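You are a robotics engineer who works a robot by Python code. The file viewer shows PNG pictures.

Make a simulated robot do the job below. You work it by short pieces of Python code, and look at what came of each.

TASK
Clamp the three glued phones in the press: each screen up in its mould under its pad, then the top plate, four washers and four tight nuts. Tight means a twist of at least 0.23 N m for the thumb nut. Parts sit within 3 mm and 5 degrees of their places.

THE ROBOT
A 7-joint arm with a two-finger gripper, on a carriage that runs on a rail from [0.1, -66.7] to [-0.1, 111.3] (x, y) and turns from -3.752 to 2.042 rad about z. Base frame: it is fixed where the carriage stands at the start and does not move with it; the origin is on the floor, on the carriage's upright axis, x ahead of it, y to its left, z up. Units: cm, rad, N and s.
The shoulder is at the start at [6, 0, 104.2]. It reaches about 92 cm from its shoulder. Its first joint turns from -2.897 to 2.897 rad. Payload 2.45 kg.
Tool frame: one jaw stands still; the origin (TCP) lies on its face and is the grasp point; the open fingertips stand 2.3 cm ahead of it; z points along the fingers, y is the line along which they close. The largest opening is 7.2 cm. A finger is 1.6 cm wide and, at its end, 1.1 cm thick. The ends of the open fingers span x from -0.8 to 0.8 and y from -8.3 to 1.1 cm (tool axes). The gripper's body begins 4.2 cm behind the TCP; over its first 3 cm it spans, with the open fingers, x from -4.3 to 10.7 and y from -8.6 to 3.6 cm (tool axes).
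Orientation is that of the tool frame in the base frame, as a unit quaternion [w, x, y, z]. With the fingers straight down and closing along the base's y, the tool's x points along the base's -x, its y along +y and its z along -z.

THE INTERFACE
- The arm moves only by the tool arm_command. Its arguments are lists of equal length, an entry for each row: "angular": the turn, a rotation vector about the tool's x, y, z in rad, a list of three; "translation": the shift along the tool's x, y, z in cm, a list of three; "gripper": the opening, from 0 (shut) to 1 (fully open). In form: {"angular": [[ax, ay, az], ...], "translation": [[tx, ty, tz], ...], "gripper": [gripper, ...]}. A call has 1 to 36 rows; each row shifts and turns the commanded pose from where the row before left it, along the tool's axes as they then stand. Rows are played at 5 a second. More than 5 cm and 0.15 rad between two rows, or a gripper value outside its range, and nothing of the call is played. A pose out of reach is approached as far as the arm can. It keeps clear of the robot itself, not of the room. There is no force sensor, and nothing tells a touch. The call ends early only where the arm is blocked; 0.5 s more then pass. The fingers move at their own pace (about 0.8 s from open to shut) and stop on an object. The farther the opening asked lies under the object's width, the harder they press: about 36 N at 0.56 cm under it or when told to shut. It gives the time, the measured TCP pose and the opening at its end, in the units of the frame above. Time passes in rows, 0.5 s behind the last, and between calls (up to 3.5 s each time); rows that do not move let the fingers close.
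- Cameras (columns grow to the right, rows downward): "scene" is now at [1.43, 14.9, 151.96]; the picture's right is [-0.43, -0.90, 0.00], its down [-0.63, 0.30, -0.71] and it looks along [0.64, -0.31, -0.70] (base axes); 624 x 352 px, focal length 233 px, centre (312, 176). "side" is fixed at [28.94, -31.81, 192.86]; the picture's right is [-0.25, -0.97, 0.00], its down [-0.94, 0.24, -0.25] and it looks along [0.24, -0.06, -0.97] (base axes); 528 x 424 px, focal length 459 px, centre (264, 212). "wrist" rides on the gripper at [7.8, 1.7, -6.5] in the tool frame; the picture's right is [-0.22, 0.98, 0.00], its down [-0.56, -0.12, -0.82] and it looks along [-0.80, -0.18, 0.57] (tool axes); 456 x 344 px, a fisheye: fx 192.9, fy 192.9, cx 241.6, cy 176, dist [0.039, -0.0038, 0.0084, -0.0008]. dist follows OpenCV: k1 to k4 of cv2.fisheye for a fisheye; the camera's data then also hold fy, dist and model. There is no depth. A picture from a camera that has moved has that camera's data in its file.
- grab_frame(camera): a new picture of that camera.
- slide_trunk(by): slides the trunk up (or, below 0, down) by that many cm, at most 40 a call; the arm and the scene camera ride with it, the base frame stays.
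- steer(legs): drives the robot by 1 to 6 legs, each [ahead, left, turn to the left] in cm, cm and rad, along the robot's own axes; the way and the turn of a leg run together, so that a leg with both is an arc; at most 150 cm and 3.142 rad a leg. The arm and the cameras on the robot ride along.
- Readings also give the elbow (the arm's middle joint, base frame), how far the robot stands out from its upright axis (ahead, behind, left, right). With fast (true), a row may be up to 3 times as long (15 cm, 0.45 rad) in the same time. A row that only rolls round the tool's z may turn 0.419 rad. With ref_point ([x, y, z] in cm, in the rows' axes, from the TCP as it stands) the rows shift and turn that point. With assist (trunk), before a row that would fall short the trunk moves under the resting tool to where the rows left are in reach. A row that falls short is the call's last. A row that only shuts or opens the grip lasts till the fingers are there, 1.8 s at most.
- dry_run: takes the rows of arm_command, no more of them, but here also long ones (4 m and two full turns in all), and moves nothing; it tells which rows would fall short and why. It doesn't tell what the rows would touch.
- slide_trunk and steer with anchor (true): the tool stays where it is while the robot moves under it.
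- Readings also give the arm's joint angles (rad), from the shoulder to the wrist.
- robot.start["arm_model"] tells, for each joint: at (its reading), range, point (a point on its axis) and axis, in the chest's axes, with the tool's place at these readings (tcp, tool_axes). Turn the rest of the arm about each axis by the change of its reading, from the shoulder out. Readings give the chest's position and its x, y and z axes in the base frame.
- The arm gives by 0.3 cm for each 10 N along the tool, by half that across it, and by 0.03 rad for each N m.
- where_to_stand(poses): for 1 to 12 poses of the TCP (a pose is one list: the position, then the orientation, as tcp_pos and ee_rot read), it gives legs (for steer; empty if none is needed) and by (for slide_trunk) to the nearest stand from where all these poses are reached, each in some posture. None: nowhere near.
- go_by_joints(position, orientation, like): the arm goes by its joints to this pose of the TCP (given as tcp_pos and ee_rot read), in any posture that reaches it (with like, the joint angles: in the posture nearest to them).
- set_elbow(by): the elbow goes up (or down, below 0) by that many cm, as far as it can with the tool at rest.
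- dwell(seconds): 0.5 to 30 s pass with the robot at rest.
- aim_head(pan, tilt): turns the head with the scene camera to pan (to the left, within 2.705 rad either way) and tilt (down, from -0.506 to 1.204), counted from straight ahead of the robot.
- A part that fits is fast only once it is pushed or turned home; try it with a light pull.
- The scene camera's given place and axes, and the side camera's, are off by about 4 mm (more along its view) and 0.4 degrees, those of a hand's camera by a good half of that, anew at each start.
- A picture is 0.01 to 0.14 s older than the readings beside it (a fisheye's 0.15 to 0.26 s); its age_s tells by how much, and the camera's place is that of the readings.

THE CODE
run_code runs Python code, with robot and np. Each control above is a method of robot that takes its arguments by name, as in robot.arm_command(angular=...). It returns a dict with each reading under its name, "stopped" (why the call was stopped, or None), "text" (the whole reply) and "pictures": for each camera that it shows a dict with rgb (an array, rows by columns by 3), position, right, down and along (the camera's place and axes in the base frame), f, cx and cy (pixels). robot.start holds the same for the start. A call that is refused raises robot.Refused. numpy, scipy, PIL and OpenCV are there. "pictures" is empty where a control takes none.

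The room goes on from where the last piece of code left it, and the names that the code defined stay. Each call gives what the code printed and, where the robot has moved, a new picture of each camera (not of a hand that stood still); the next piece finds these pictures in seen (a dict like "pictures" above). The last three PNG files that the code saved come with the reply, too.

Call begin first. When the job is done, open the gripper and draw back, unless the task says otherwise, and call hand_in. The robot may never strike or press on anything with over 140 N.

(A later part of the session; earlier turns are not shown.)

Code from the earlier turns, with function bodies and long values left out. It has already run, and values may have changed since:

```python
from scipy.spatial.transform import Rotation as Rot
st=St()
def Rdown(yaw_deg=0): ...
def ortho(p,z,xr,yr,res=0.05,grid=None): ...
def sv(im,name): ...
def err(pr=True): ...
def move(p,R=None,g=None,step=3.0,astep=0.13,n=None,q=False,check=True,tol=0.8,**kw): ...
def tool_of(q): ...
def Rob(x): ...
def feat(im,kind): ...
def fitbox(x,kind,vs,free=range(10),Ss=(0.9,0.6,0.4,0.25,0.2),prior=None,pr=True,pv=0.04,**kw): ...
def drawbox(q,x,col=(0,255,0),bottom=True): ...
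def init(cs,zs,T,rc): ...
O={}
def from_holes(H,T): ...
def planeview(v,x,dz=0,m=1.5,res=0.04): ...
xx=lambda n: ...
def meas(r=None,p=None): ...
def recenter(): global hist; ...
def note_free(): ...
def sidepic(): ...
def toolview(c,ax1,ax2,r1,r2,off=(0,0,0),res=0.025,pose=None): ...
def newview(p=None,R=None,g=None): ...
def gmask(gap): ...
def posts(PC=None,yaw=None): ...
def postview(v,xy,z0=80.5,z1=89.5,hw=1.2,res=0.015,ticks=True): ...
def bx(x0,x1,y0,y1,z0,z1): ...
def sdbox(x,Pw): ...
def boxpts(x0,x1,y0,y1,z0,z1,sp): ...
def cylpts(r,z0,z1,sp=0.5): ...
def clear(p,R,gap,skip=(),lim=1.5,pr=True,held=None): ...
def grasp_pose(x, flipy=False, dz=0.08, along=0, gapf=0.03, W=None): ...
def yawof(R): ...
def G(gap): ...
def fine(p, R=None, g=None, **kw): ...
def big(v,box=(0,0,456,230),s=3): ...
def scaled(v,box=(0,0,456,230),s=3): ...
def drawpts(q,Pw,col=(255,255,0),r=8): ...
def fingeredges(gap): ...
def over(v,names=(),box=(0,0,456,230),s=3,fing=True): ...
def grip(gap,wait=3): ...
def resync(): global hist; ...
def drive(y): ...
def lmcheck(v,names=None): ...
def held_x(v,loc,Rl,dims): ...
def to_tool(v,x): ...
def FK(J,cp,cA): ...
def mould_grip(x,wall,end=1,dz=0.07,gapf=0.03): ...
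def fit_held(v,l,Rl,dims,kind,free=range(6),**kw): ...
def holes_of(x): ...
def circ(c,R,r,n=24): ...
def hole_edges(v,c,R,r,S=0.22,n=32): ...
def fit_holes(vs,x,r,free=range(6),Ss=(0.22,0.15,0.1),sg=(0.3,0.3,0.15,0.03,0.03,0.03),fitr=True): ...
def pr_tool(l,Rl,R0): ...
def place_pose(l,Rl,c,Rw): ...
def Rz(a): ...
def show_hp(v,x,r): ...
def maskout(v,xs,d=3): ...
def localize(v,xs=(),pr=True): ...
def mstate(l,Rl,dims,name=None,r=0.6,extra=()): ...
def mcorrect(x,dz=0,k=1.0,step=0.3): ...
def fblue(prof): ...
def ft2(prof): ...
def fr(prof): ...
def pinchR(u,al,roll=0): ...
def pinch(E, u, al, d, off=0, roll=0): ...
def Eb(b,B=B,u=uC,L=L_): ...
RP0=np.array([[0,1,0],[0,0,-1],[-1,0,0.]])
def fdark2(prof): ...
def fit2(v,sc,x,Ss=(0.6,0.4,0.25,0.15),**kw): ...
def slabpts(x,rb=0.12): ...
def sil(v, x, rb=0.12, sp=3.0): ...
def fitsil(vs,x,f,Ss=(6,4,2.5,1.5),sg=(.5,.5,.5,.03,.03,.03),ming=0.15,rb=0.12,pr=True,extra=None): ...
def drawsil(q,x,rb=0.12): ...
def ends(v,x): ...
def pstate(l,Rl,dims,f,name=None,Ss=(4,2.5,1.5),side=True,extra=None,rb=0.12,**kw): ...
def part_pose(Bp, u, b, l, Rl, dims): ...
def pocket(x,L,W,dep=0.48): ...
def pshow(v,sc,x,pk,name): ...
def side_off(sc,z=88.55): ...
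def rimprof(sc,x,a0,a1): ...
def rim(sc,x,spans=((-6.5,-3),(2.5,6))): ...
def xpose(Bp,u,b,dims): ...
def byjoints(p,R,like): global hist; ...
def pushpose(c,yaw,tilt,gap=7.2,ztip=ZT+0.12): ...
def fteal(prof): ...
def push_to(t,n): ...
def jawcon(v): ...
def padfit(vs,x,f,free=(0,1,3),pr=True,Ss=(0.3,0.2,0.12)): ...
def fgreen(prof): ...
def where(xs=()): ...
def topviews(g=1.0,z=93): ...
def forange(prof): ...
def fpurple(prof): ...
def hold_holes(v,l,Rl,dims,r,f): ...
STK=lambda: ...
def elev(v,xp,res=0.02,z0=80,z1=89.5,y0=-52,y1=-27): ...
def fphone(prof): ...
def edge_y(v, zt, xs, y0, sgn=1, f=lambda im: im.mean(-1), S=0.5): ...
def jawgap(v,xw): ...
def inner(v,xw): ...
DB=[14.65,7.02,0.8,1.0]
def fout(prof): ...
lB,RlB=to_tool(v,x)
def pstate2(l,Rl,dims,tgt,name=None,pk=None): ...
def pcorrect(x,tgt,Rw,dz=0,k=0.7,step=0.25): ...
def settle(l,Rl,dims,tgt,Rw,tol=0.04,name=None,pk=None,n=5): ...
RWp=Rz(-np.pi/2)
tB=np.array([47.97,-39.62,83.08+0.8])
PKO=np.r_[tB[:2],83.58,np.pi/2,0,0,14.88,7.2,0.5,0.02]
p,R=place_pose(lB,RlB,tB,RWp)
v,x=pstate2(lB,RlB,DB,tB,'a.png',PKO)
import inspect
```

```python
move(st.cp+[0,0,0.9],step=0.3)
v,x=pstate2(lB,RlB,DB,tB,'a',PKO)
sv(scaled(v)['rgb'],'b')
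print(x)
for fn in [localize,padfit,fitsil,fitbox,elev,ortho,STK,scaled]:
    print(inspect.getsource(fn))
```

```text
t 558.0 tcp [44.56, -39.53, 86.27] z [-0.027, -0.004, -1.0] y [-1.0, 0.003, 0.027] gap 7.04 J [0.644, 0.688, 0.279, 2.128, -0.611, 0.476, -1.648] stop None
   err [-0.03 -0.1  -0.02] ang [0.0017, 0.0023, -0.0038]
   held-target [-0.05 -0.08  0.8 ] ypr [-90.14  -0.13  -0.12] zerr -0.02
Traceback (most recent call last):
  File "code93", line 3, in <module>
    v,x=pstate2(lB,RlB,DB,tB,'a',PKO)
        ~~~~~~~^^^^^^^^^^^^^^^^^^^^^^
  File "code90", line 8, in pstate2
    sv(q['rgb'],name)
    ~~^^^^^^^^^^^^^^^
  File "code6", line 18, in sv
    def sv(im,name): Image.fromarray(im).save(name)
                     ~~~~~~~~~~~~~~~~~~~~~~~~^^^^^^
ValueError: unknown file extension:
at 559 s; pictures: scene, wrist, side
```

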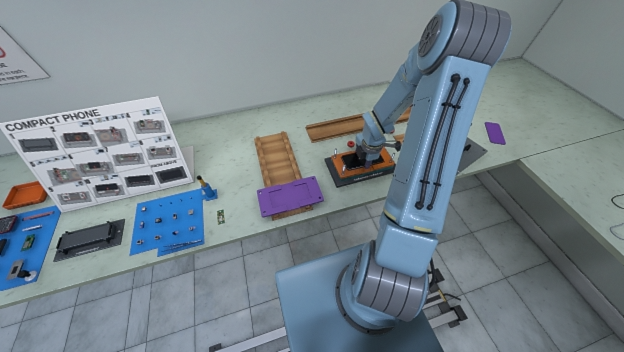

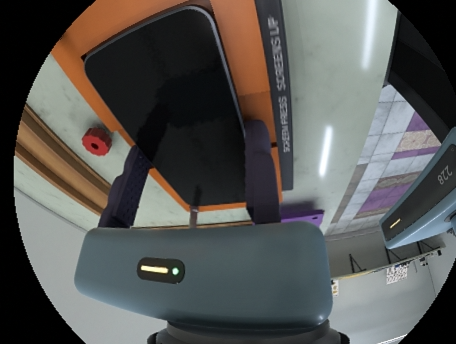

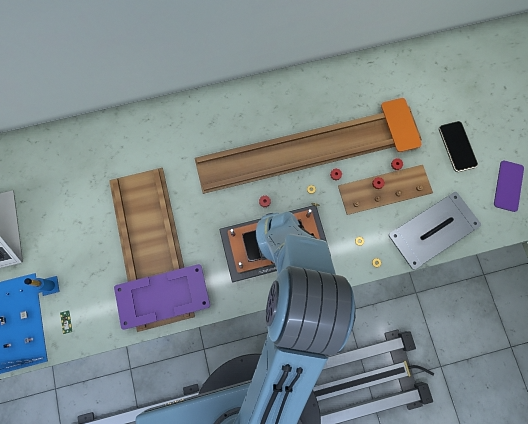

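```python
v,x=pstate2(lB,RlB,DB,tB,'a.png',PKO)
sv(scaled(v)['rgb'],'b.png')
print(x,PKO)
```

```text
held-target [-0.06 -0.08  0.8 ] ypr [-90.14  -0.12  -0.12] zerr -0.02
[ 47.91 -39.7   84.68  -1.57  -0.    -0.    14.65   7.02   0.8    1.  ] [ 47.97 -39.62  83.58   1.57   0.     0.    14.88   7.2    0.5    0.02]
at 559 s; pictures: scene, wrist, side, a.png, b.png
```

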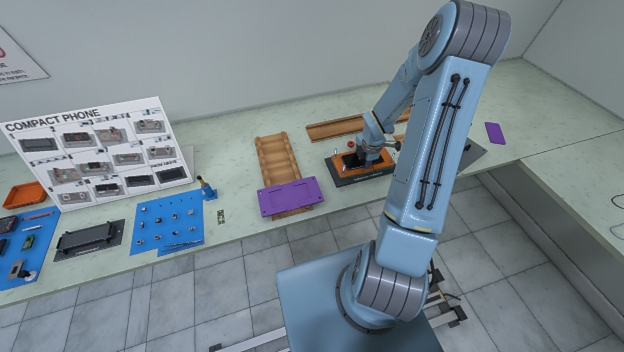

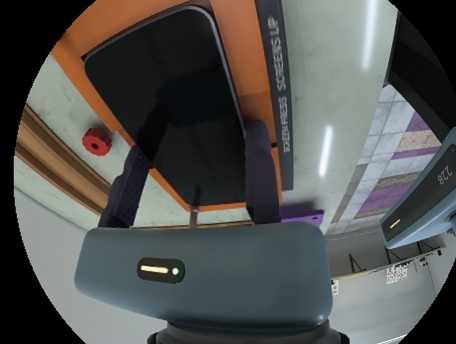

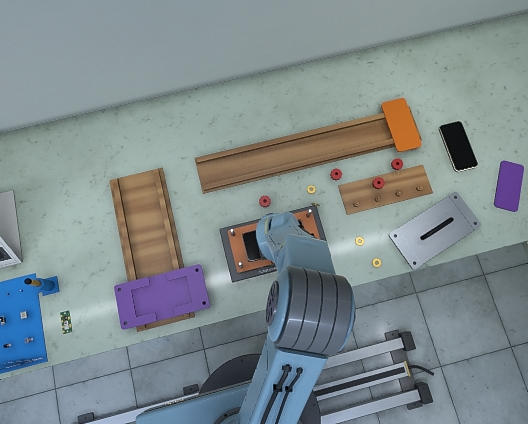

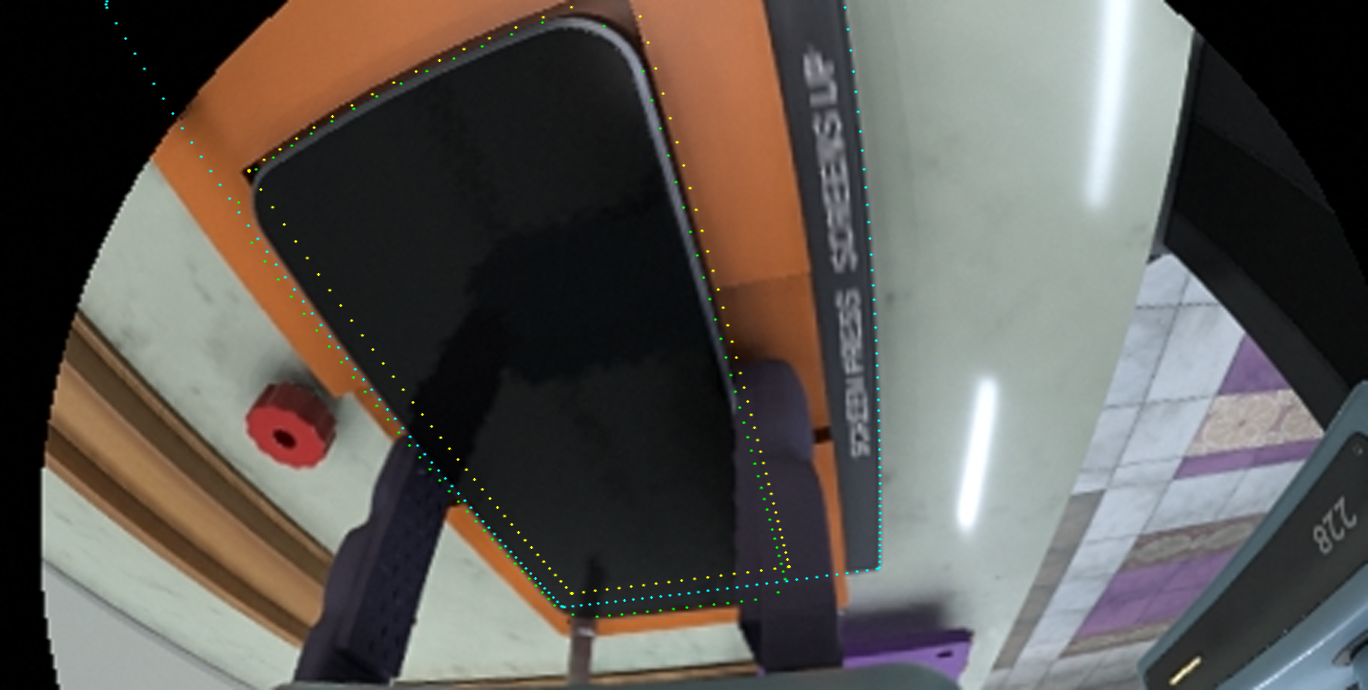

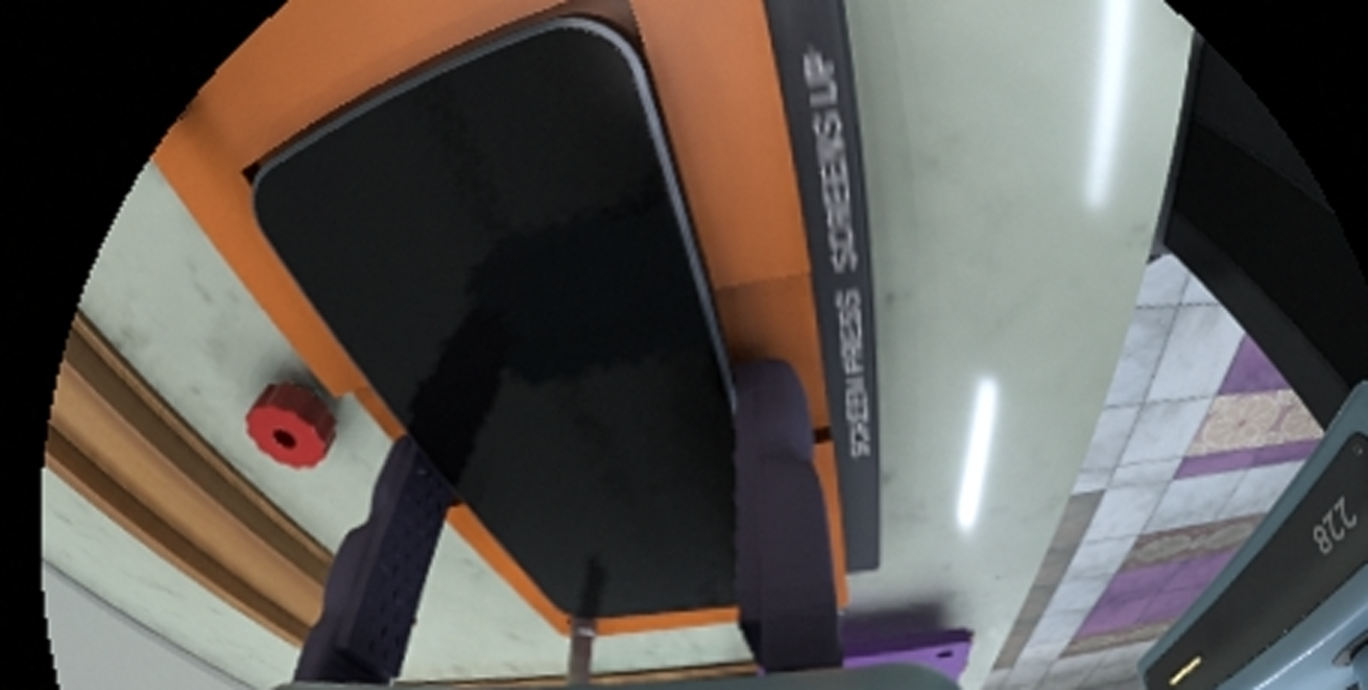

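```python
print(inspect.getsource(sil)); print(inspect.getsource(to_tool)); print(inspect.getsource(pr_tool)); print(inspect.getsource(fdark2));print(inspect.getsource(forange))
x0=held_x(v,lB,RlB,DB)
def fph(c):
    return 1-np.clip((c[...,0]-c[...,2])/(c.sum(-1)+30)*4,0,1)
xs=fitsil([v],x0,fph,Ss=(5,3,2),sg=(.05,.3,.1,.003,.03,.003))
print((xs-x0)[:3].round(2), np.degrees(xs-x0)[3:6].round(2))
q=scaled(v); q['rgb']=drawsil(q,xs); sv(q['rgb'],'a.png')
```

```text
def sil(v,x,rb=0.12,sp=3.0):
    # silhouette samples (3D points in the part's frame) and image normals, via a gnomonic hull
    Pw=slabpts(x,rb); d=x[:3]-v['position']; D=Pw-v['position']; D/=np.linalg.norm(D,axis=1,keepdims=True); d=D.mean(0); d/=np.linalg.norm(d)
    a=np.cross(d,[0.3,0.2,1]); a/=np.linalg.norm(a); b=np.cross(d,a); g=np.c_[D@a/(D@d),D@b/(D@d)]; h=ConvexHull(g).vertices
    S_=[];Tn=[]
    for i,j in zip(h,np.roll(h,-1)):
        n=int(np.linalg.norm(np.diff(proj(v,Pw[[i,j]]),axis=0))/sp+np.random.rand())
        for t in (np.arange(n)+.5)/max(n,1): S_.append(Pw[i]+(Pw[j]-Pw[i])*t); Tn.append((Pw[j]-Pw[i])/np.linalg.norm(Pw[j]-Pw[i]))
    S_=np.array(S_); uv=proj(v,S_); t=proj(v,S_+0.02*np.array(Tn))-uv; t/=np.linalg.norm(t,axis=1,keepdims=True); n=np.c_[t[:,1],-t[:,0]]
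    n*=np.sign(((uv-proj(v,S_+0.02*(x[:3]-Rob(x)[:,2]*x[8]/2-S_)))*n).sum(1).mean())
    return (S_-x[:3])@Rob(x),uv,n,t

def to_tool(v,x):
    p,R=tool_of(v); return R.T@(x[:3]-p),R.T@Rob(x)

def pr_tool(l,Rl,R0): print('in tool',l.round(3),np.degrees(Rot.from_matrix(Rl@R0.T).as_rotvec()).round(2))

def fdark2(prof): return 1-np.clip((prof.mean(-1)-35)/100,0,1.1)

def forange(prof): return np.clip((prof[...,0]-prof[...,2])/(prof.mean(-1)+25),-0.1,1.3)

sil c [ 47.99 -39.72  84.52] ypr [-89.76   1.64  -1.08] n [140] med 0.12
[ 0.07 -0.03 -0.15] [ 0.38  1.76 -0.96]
at 559 s; pictures: a.png
```

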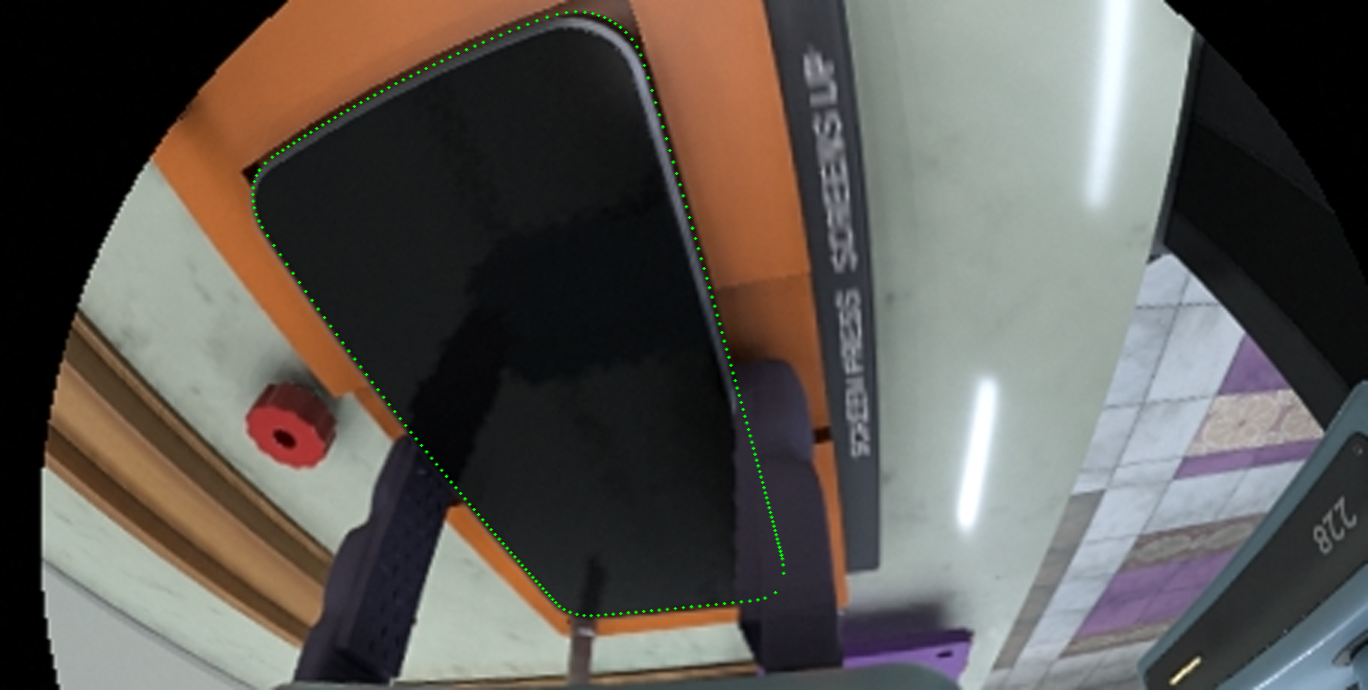

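```python
p0=st.cp.copy()
move(p0+[0,0,7],step=1.0,q=True)
v1=newview(p0+[0,14,7])
sv(scaled(v1)['rgb'],'b.png')
x0=held_x(v1,lB,RlB,DB)
xs=fitsil([v1],x0,fdark2,Ss=(5,3,2),sg=(.3,.3,.2,.02,.03,.03))
l_,Rl_=to_tool(v1,xs); pr_tool(l_,Rl_,RP0); pr_tool(lB,RlB,RP0)
q=scaled(v1); q['rgb']=drawsil(q,xs); sv(q['rgb'],'a.png')
```

```text
sil c [ 47.92 -25.69  91.66] ypr [-90.26   1.43  -0.34] n [130] med 0.11
in tool [ 0.18 -3.43  1.55] [ 71.36 -69.99 -69.24]
in tool [ 0.18 -3.42  1.51] [ 70.33 -68.56 -70.09]
at 563 s; pictures: scene, wrist, side, b.png, a.png
```

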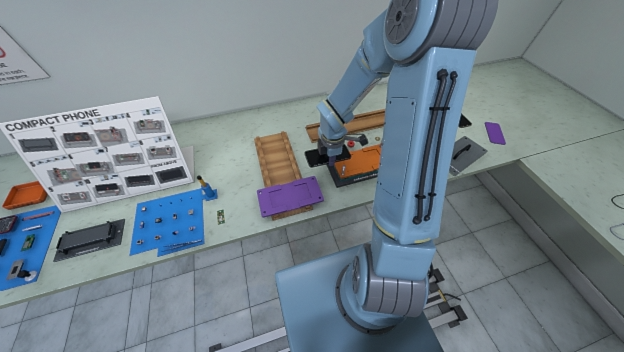

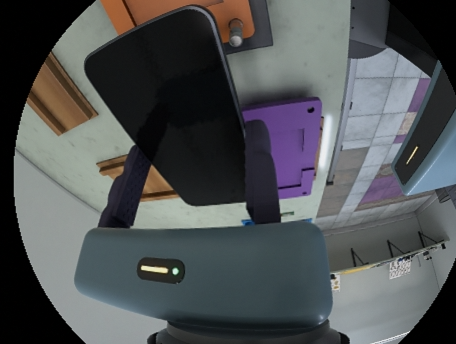

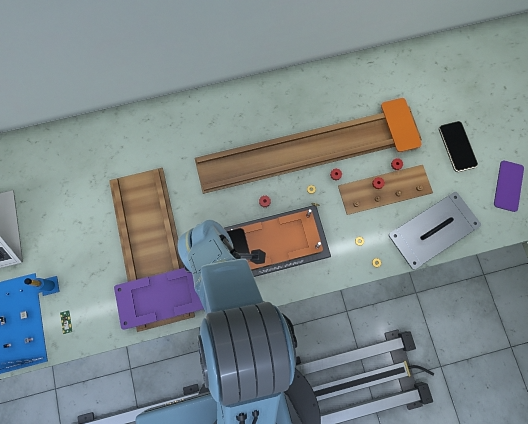

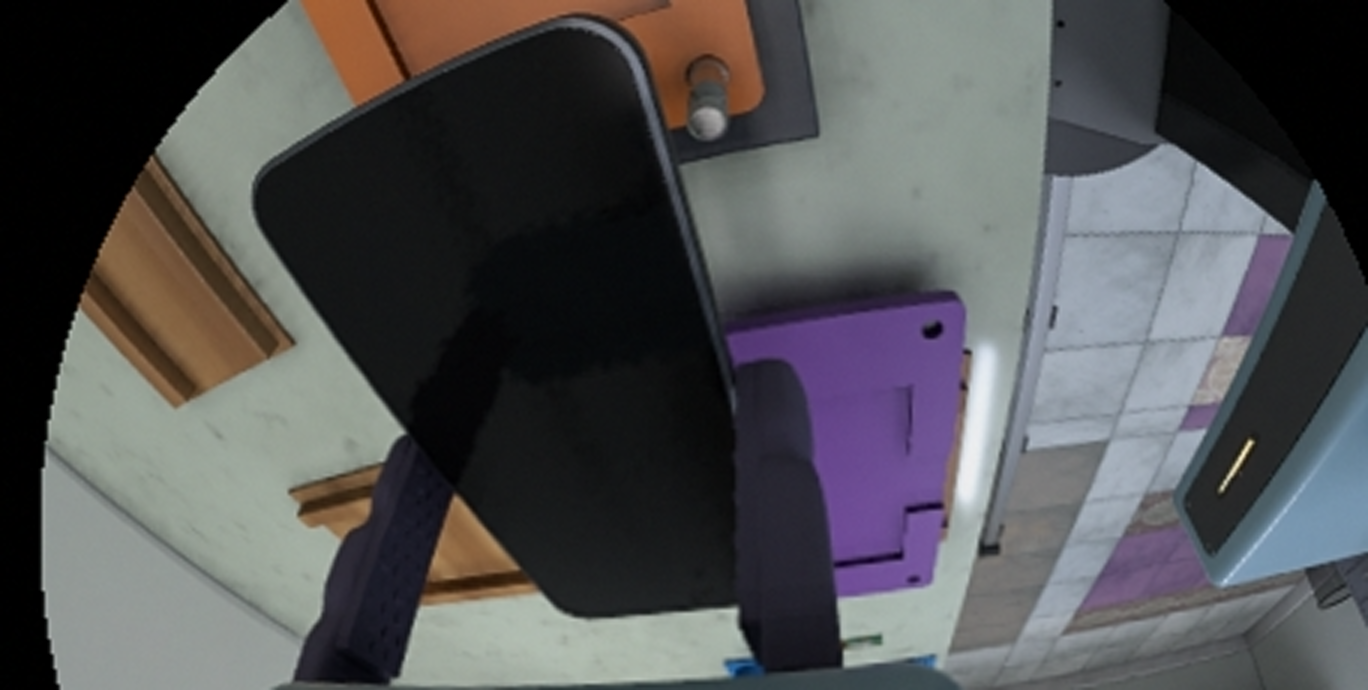

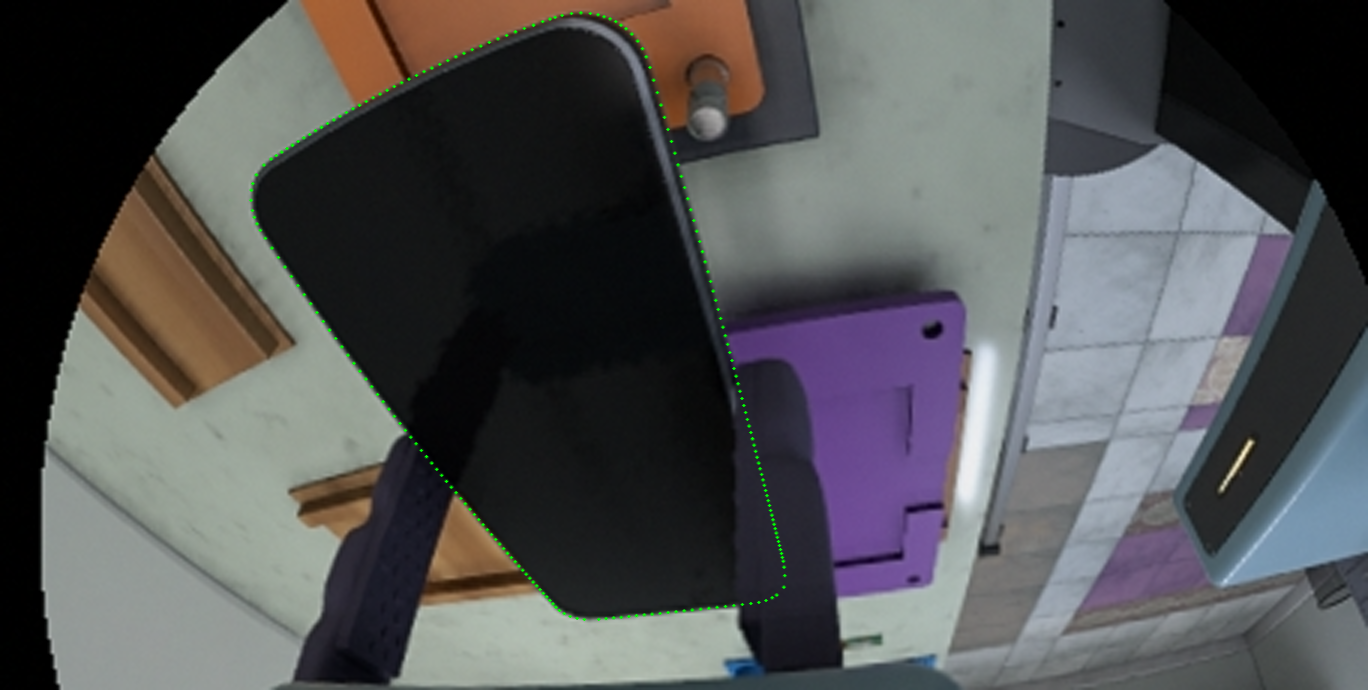

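```python
lB,RlB=l_,Rl_
def Rpit(deg): return RWp@Rot.from_euler('y',deg,degrees=True).as_matrix()
p,R=place_pose(lB,RlB,tB+[0,0.25,8],Rpit(2.5)); move(p,R,q=True)
p,R=place_pose(lB,RlB,tB+[0,0.25,1.2],Rpit(2.5)); move(p,R,step=1.5,q=True)
v,x=settle(lB,RlB,DB,tB+[0,0.25,0],Rpit(2.5),name='a.png',pk=PKO)
```

```text
held-target [-0.04  0.    1.18] ypr [-89.8    2.44  -0.14] zerr -0.01
   held-target [-0.03  0.    1.18] ypr [-89.81   2.44  -0.15] zerr -0.0
   held-target [-0.03  0.01  1.15] ypr [-89.92   2.73   0.34] zerr -0.06
at 568 s; pictures: scene, wrist, side, a.png
```

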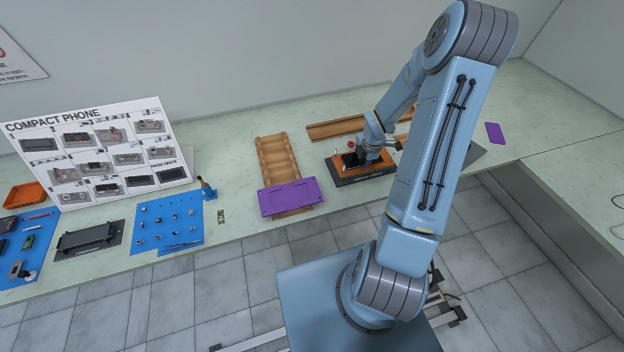

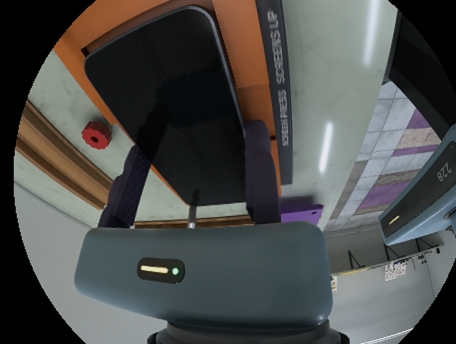

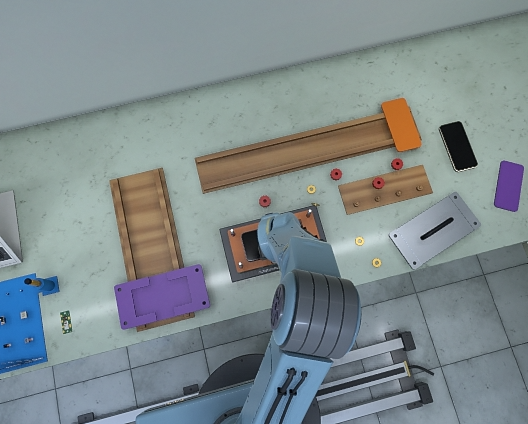

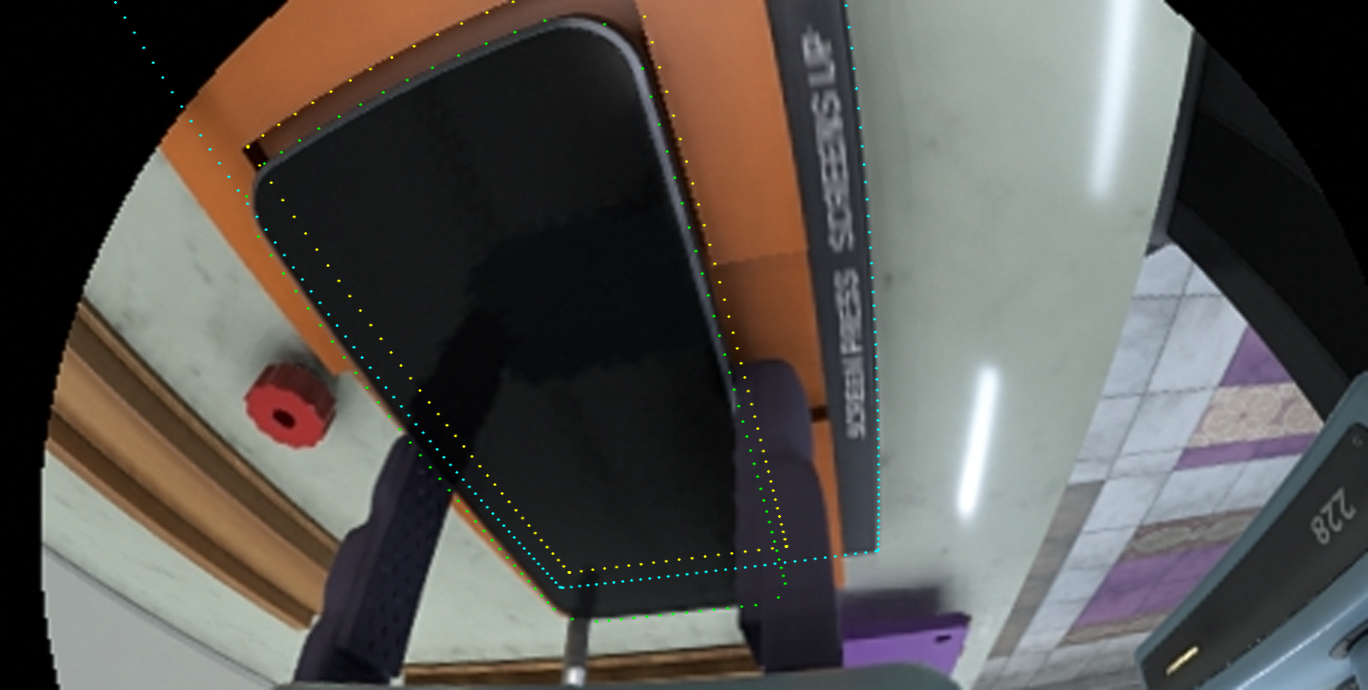

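```python
move(st.cp+[0,0,-0.35],step=0.2,q=True); v,x=pstate2(lB,RlB,DB,tB)
move(st.cp+[0,0,-0.2],step=0.2,q=True); v,x=pstate2(lB,RlB,DB,tB,'a.png',PKO)
move(st.cp+[0,-0.35,0],step=0.12,q=True); v,x=pstate2(lB,RlB,DB,tB,'b.png',PKO); err()
```

```text
held-target [0.05 0.14 0.85] ypr [-89.88   2.8    0.3 ] zerr -0.01
   held-target [0.05 0.23 0.58] ypr [-89.86   2.8    0.27] zerr -0.07
   held-target [ 0.03 -0.12  0.62] ypr [-89.85   2.76   0.23] zerr -0.03
   err [ 0.01 -0.13  0.01] ang [0.0018, -0.0019, 0.0059]
at 571 s; pictures: scene, wrist, side, a.png, b.png
```

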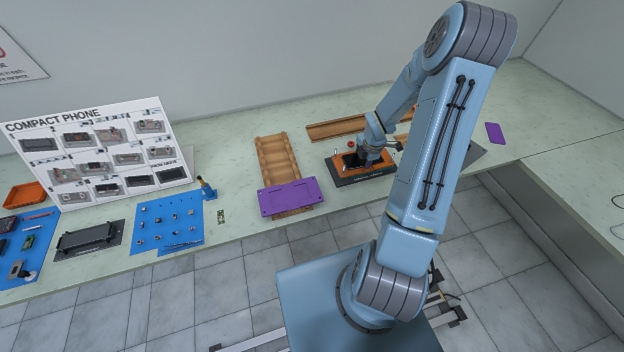

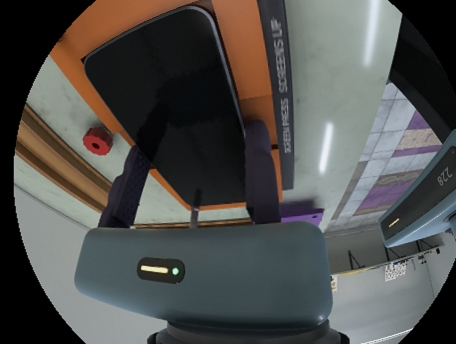

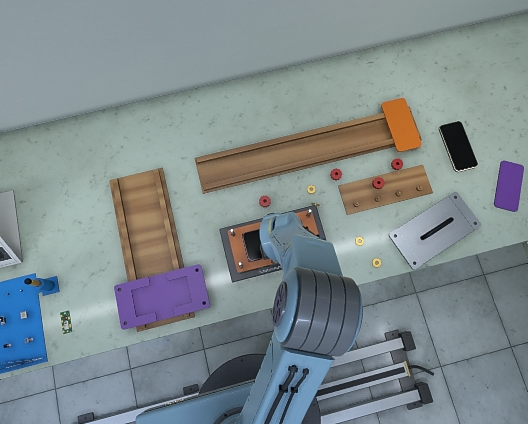

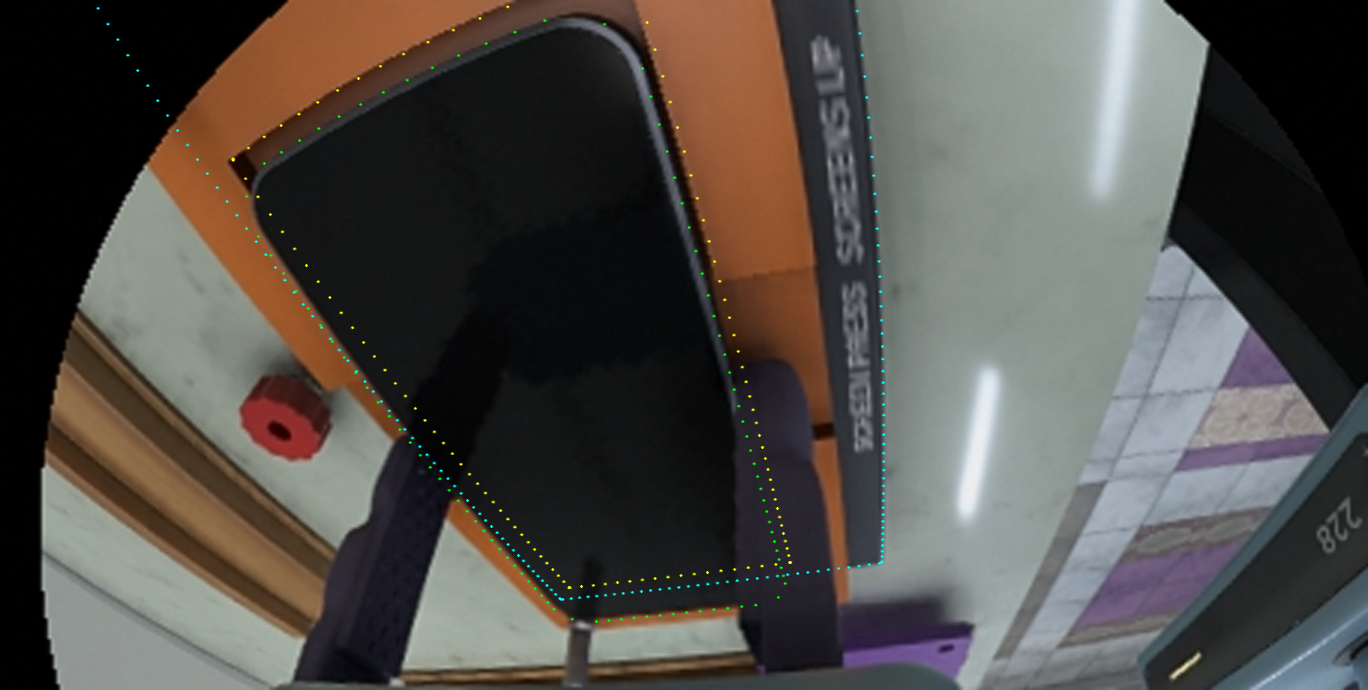

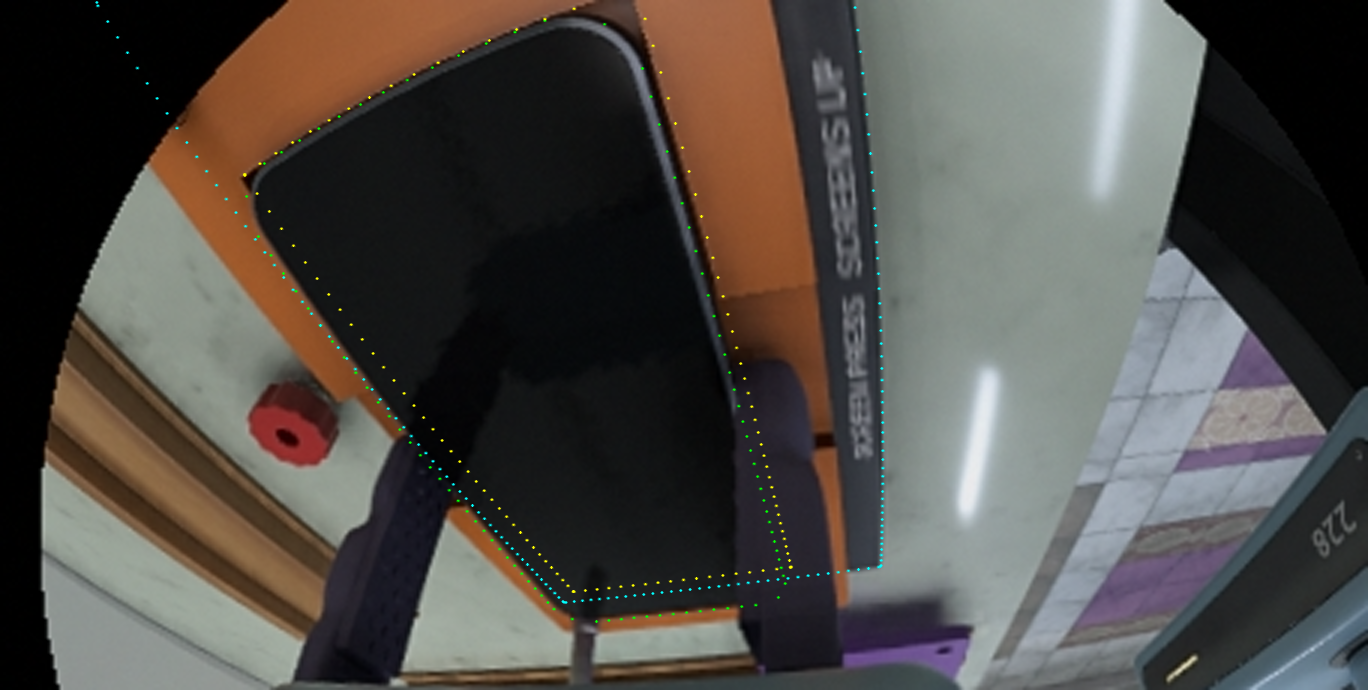

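```python
def rot_about(c,rv,t=(0,0,0),step=0.15,astep=0.01):
    Gm=Rot.from_rotvec(rv).as_matrix(); c=np.array(c,float)
    move(Gm@(st.cp-c)+c+np.array(t),Gm@st.cR,step=step,astep=astep,q=True)
ce=x[:3]+Rob(x)@[DB[0]/2,0,-0.6]
rv=Rot.from_matrix(RWp@Rob(x).T).as_rotvec(); print(np.degrees(rv))
rot_about(ce,rv*0.5,(-0.02,-0.02,0)); v,x=pstate2(lB,RlB,DB,tB); err()
rot_about(ce,rv*0.4,(0,0,0)); v,x=pstate2(lB,RlB,DB,tB,'a.png',PKO); err()
```

```text
[-2.76  0.23 -0.14]
   held-target [-0.   -0.17  0.45] ypr [-90.22   1.49   0.23] zerr -0.04
   err [-0.04 -0.07  0.04] ang [0.0046, -0.0024, -0.0012]
   held-target [ 0.01 -0.19  0.38] ypr [-90.31   0.33   0.15] zerr 0.04
   err [-0.02 -0.21  0.08] ang [0.0027, -0.0025, 0.0]
at 574 s; pictures: scene, wrist, side, a.png
```

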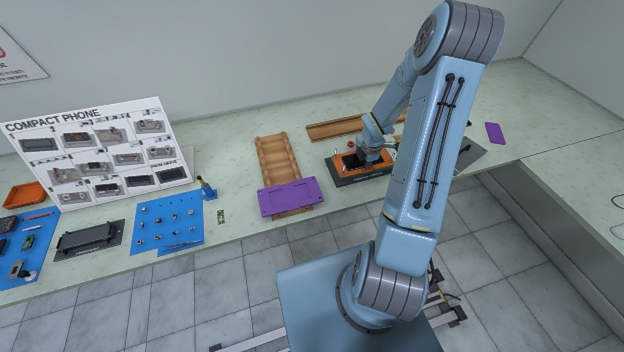

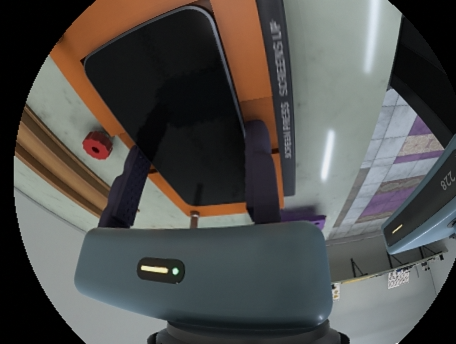

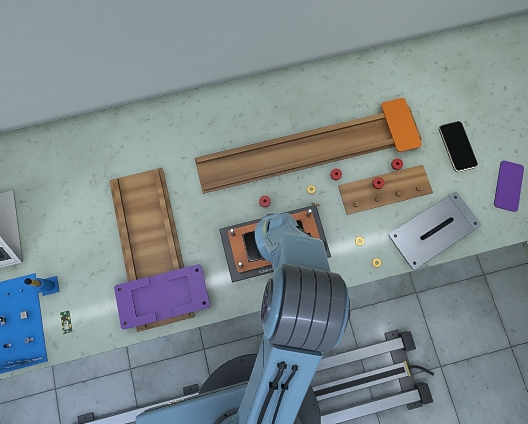

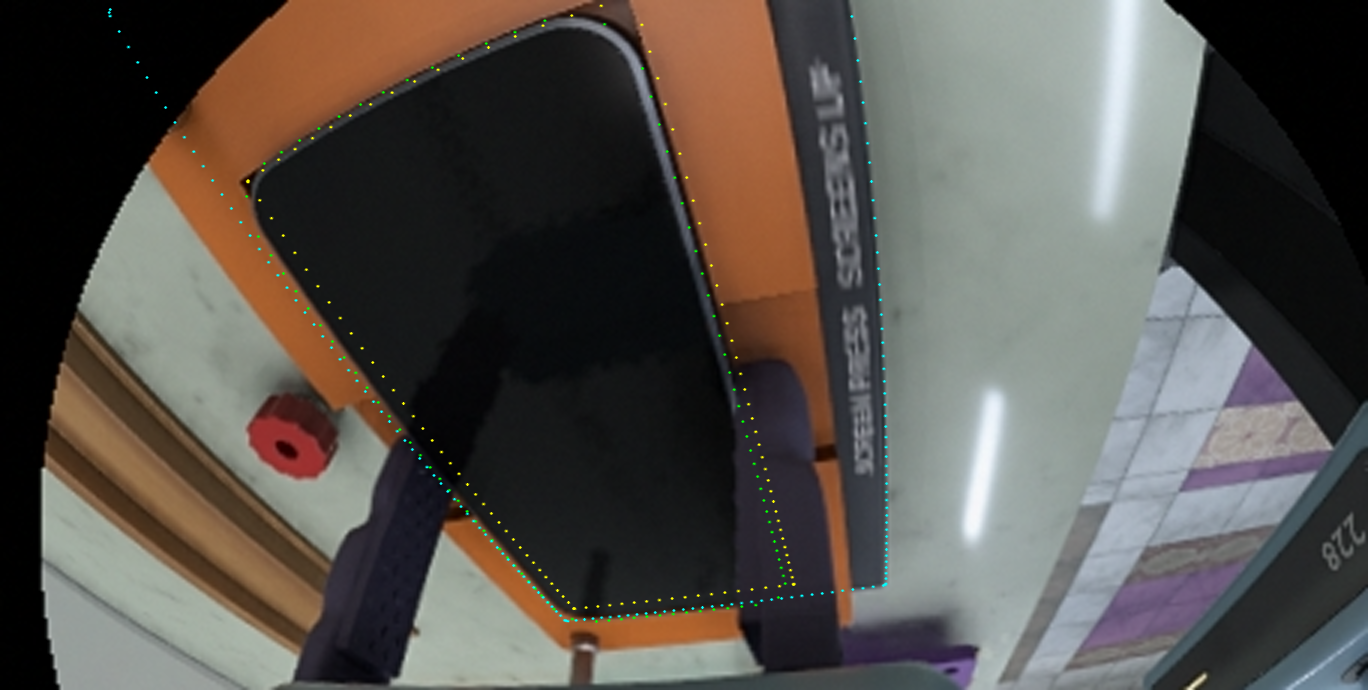

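```python
rot_about(x[:3],[0,0,0.002],(0,0.03,-0.15)); v,x=pstate2(lB,RlB,DB,tB); err()
rot_about(x[:3],[0,0,0],(0,0.0,-0.15)); v,x=pstate2(lB,RlB,DB,tB,'a.png',PKO); err()
```

```text
held-target [-0.01 -0.16  0.22] ypr [-90.24   0.41   0.44] zerr 0.01
   err [-0.05 -0.19 -0.  ] ang [0.0055, -0.0082, -0.0019]
   held-target [-0.01 -0.2   0.24] ypr [-90.2    0.22   0.59] zerr 0.17
   err [-0.05 -0.19  0.13] ang [0.0012, -0.0096, -0.0019]
at 576 s; pictures: scene, wrist, side, a.png
```

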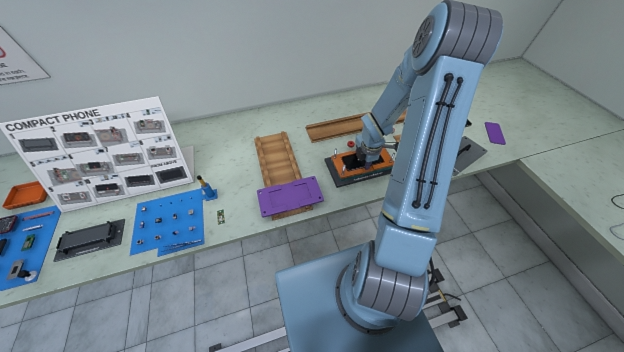

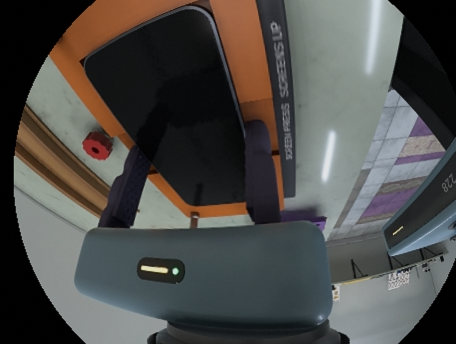

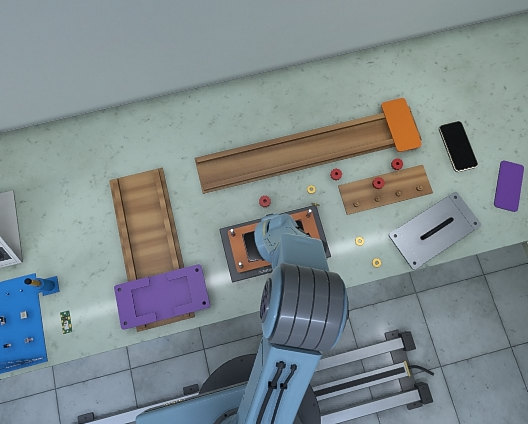

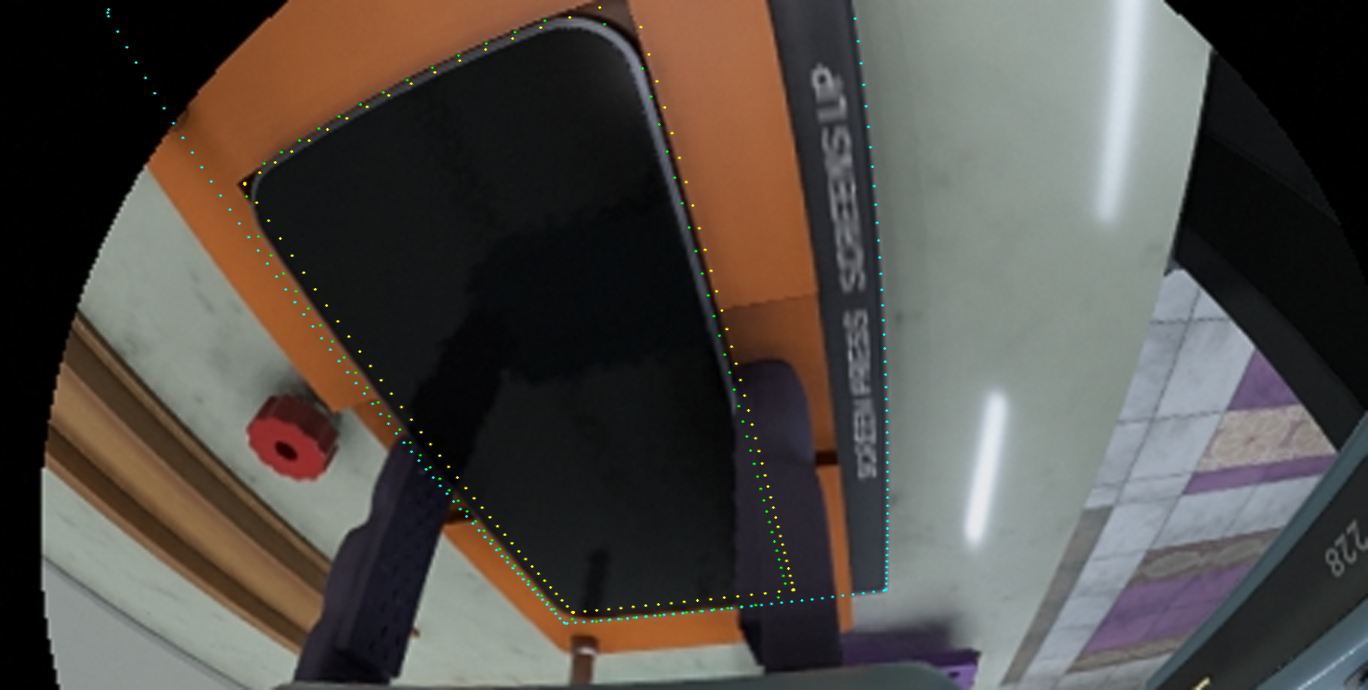

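```python
move(st.cp+[0,0,0.12],q=True)
grip(7.2,1.0); 
v=newview(); sv(scaled(v)['rgb'],'a.png')
move(st.cp+[-0.06,0,0],q=True)
move(st.cp+[0,0,1.5],step=0.4,q=True)
v=newview(); sv(scaled(v)['rgb'],'b.png')
```

```text
Traceback (most recent call last):
  File "code101", line 3, in <module>
    grip(7.2,1.0);
    ~~~~^^^^^^^^^
  File "code26", line 3, in grip
    r=send([[0,0,0]]*wait,[[0,0,0]]*wait,[G(gap)]*wait); return r['finger_gap']
           ~~~~~~~~~^~~~~
TypeError: can't multiply sequence by non-int of type 'float'
at 576 s; pictures: scene, wrist, side
```

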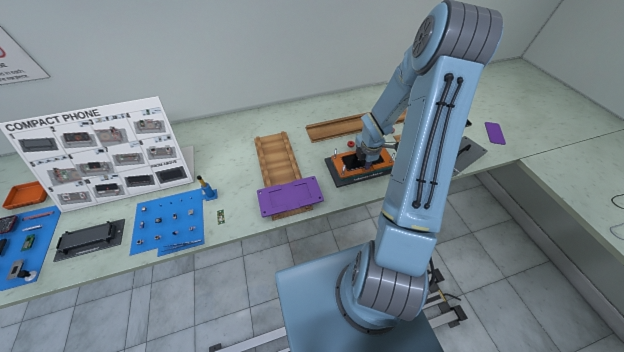

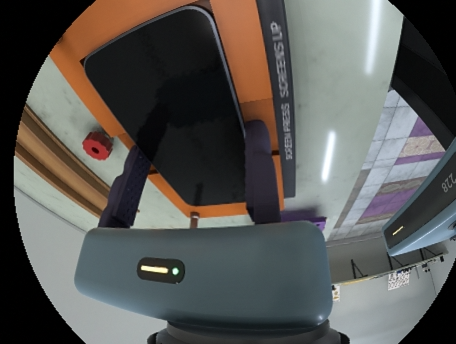

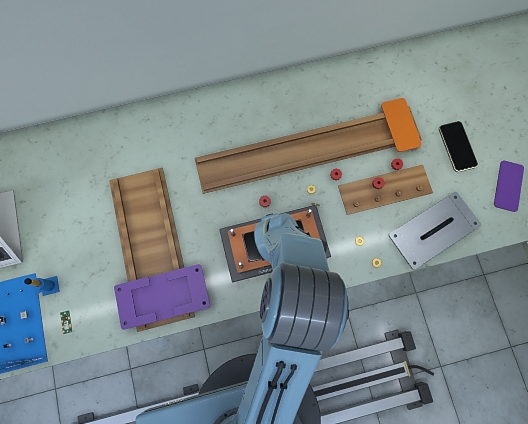

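```python
print(grip(7.2,4))
v=newview(); sv(scaled(v)['rgb'],'a.png')
move(st.cp+[-0.06,0,0],q=True)
move(st.cp+[0,0,1.5],step=0.4,q=True)
v=newview(); sv(scaled(v)['rgb'],'b.png')
```

```text
7.17
at 580 s; pictures: scene, wrist, side, a.png, b.png
```

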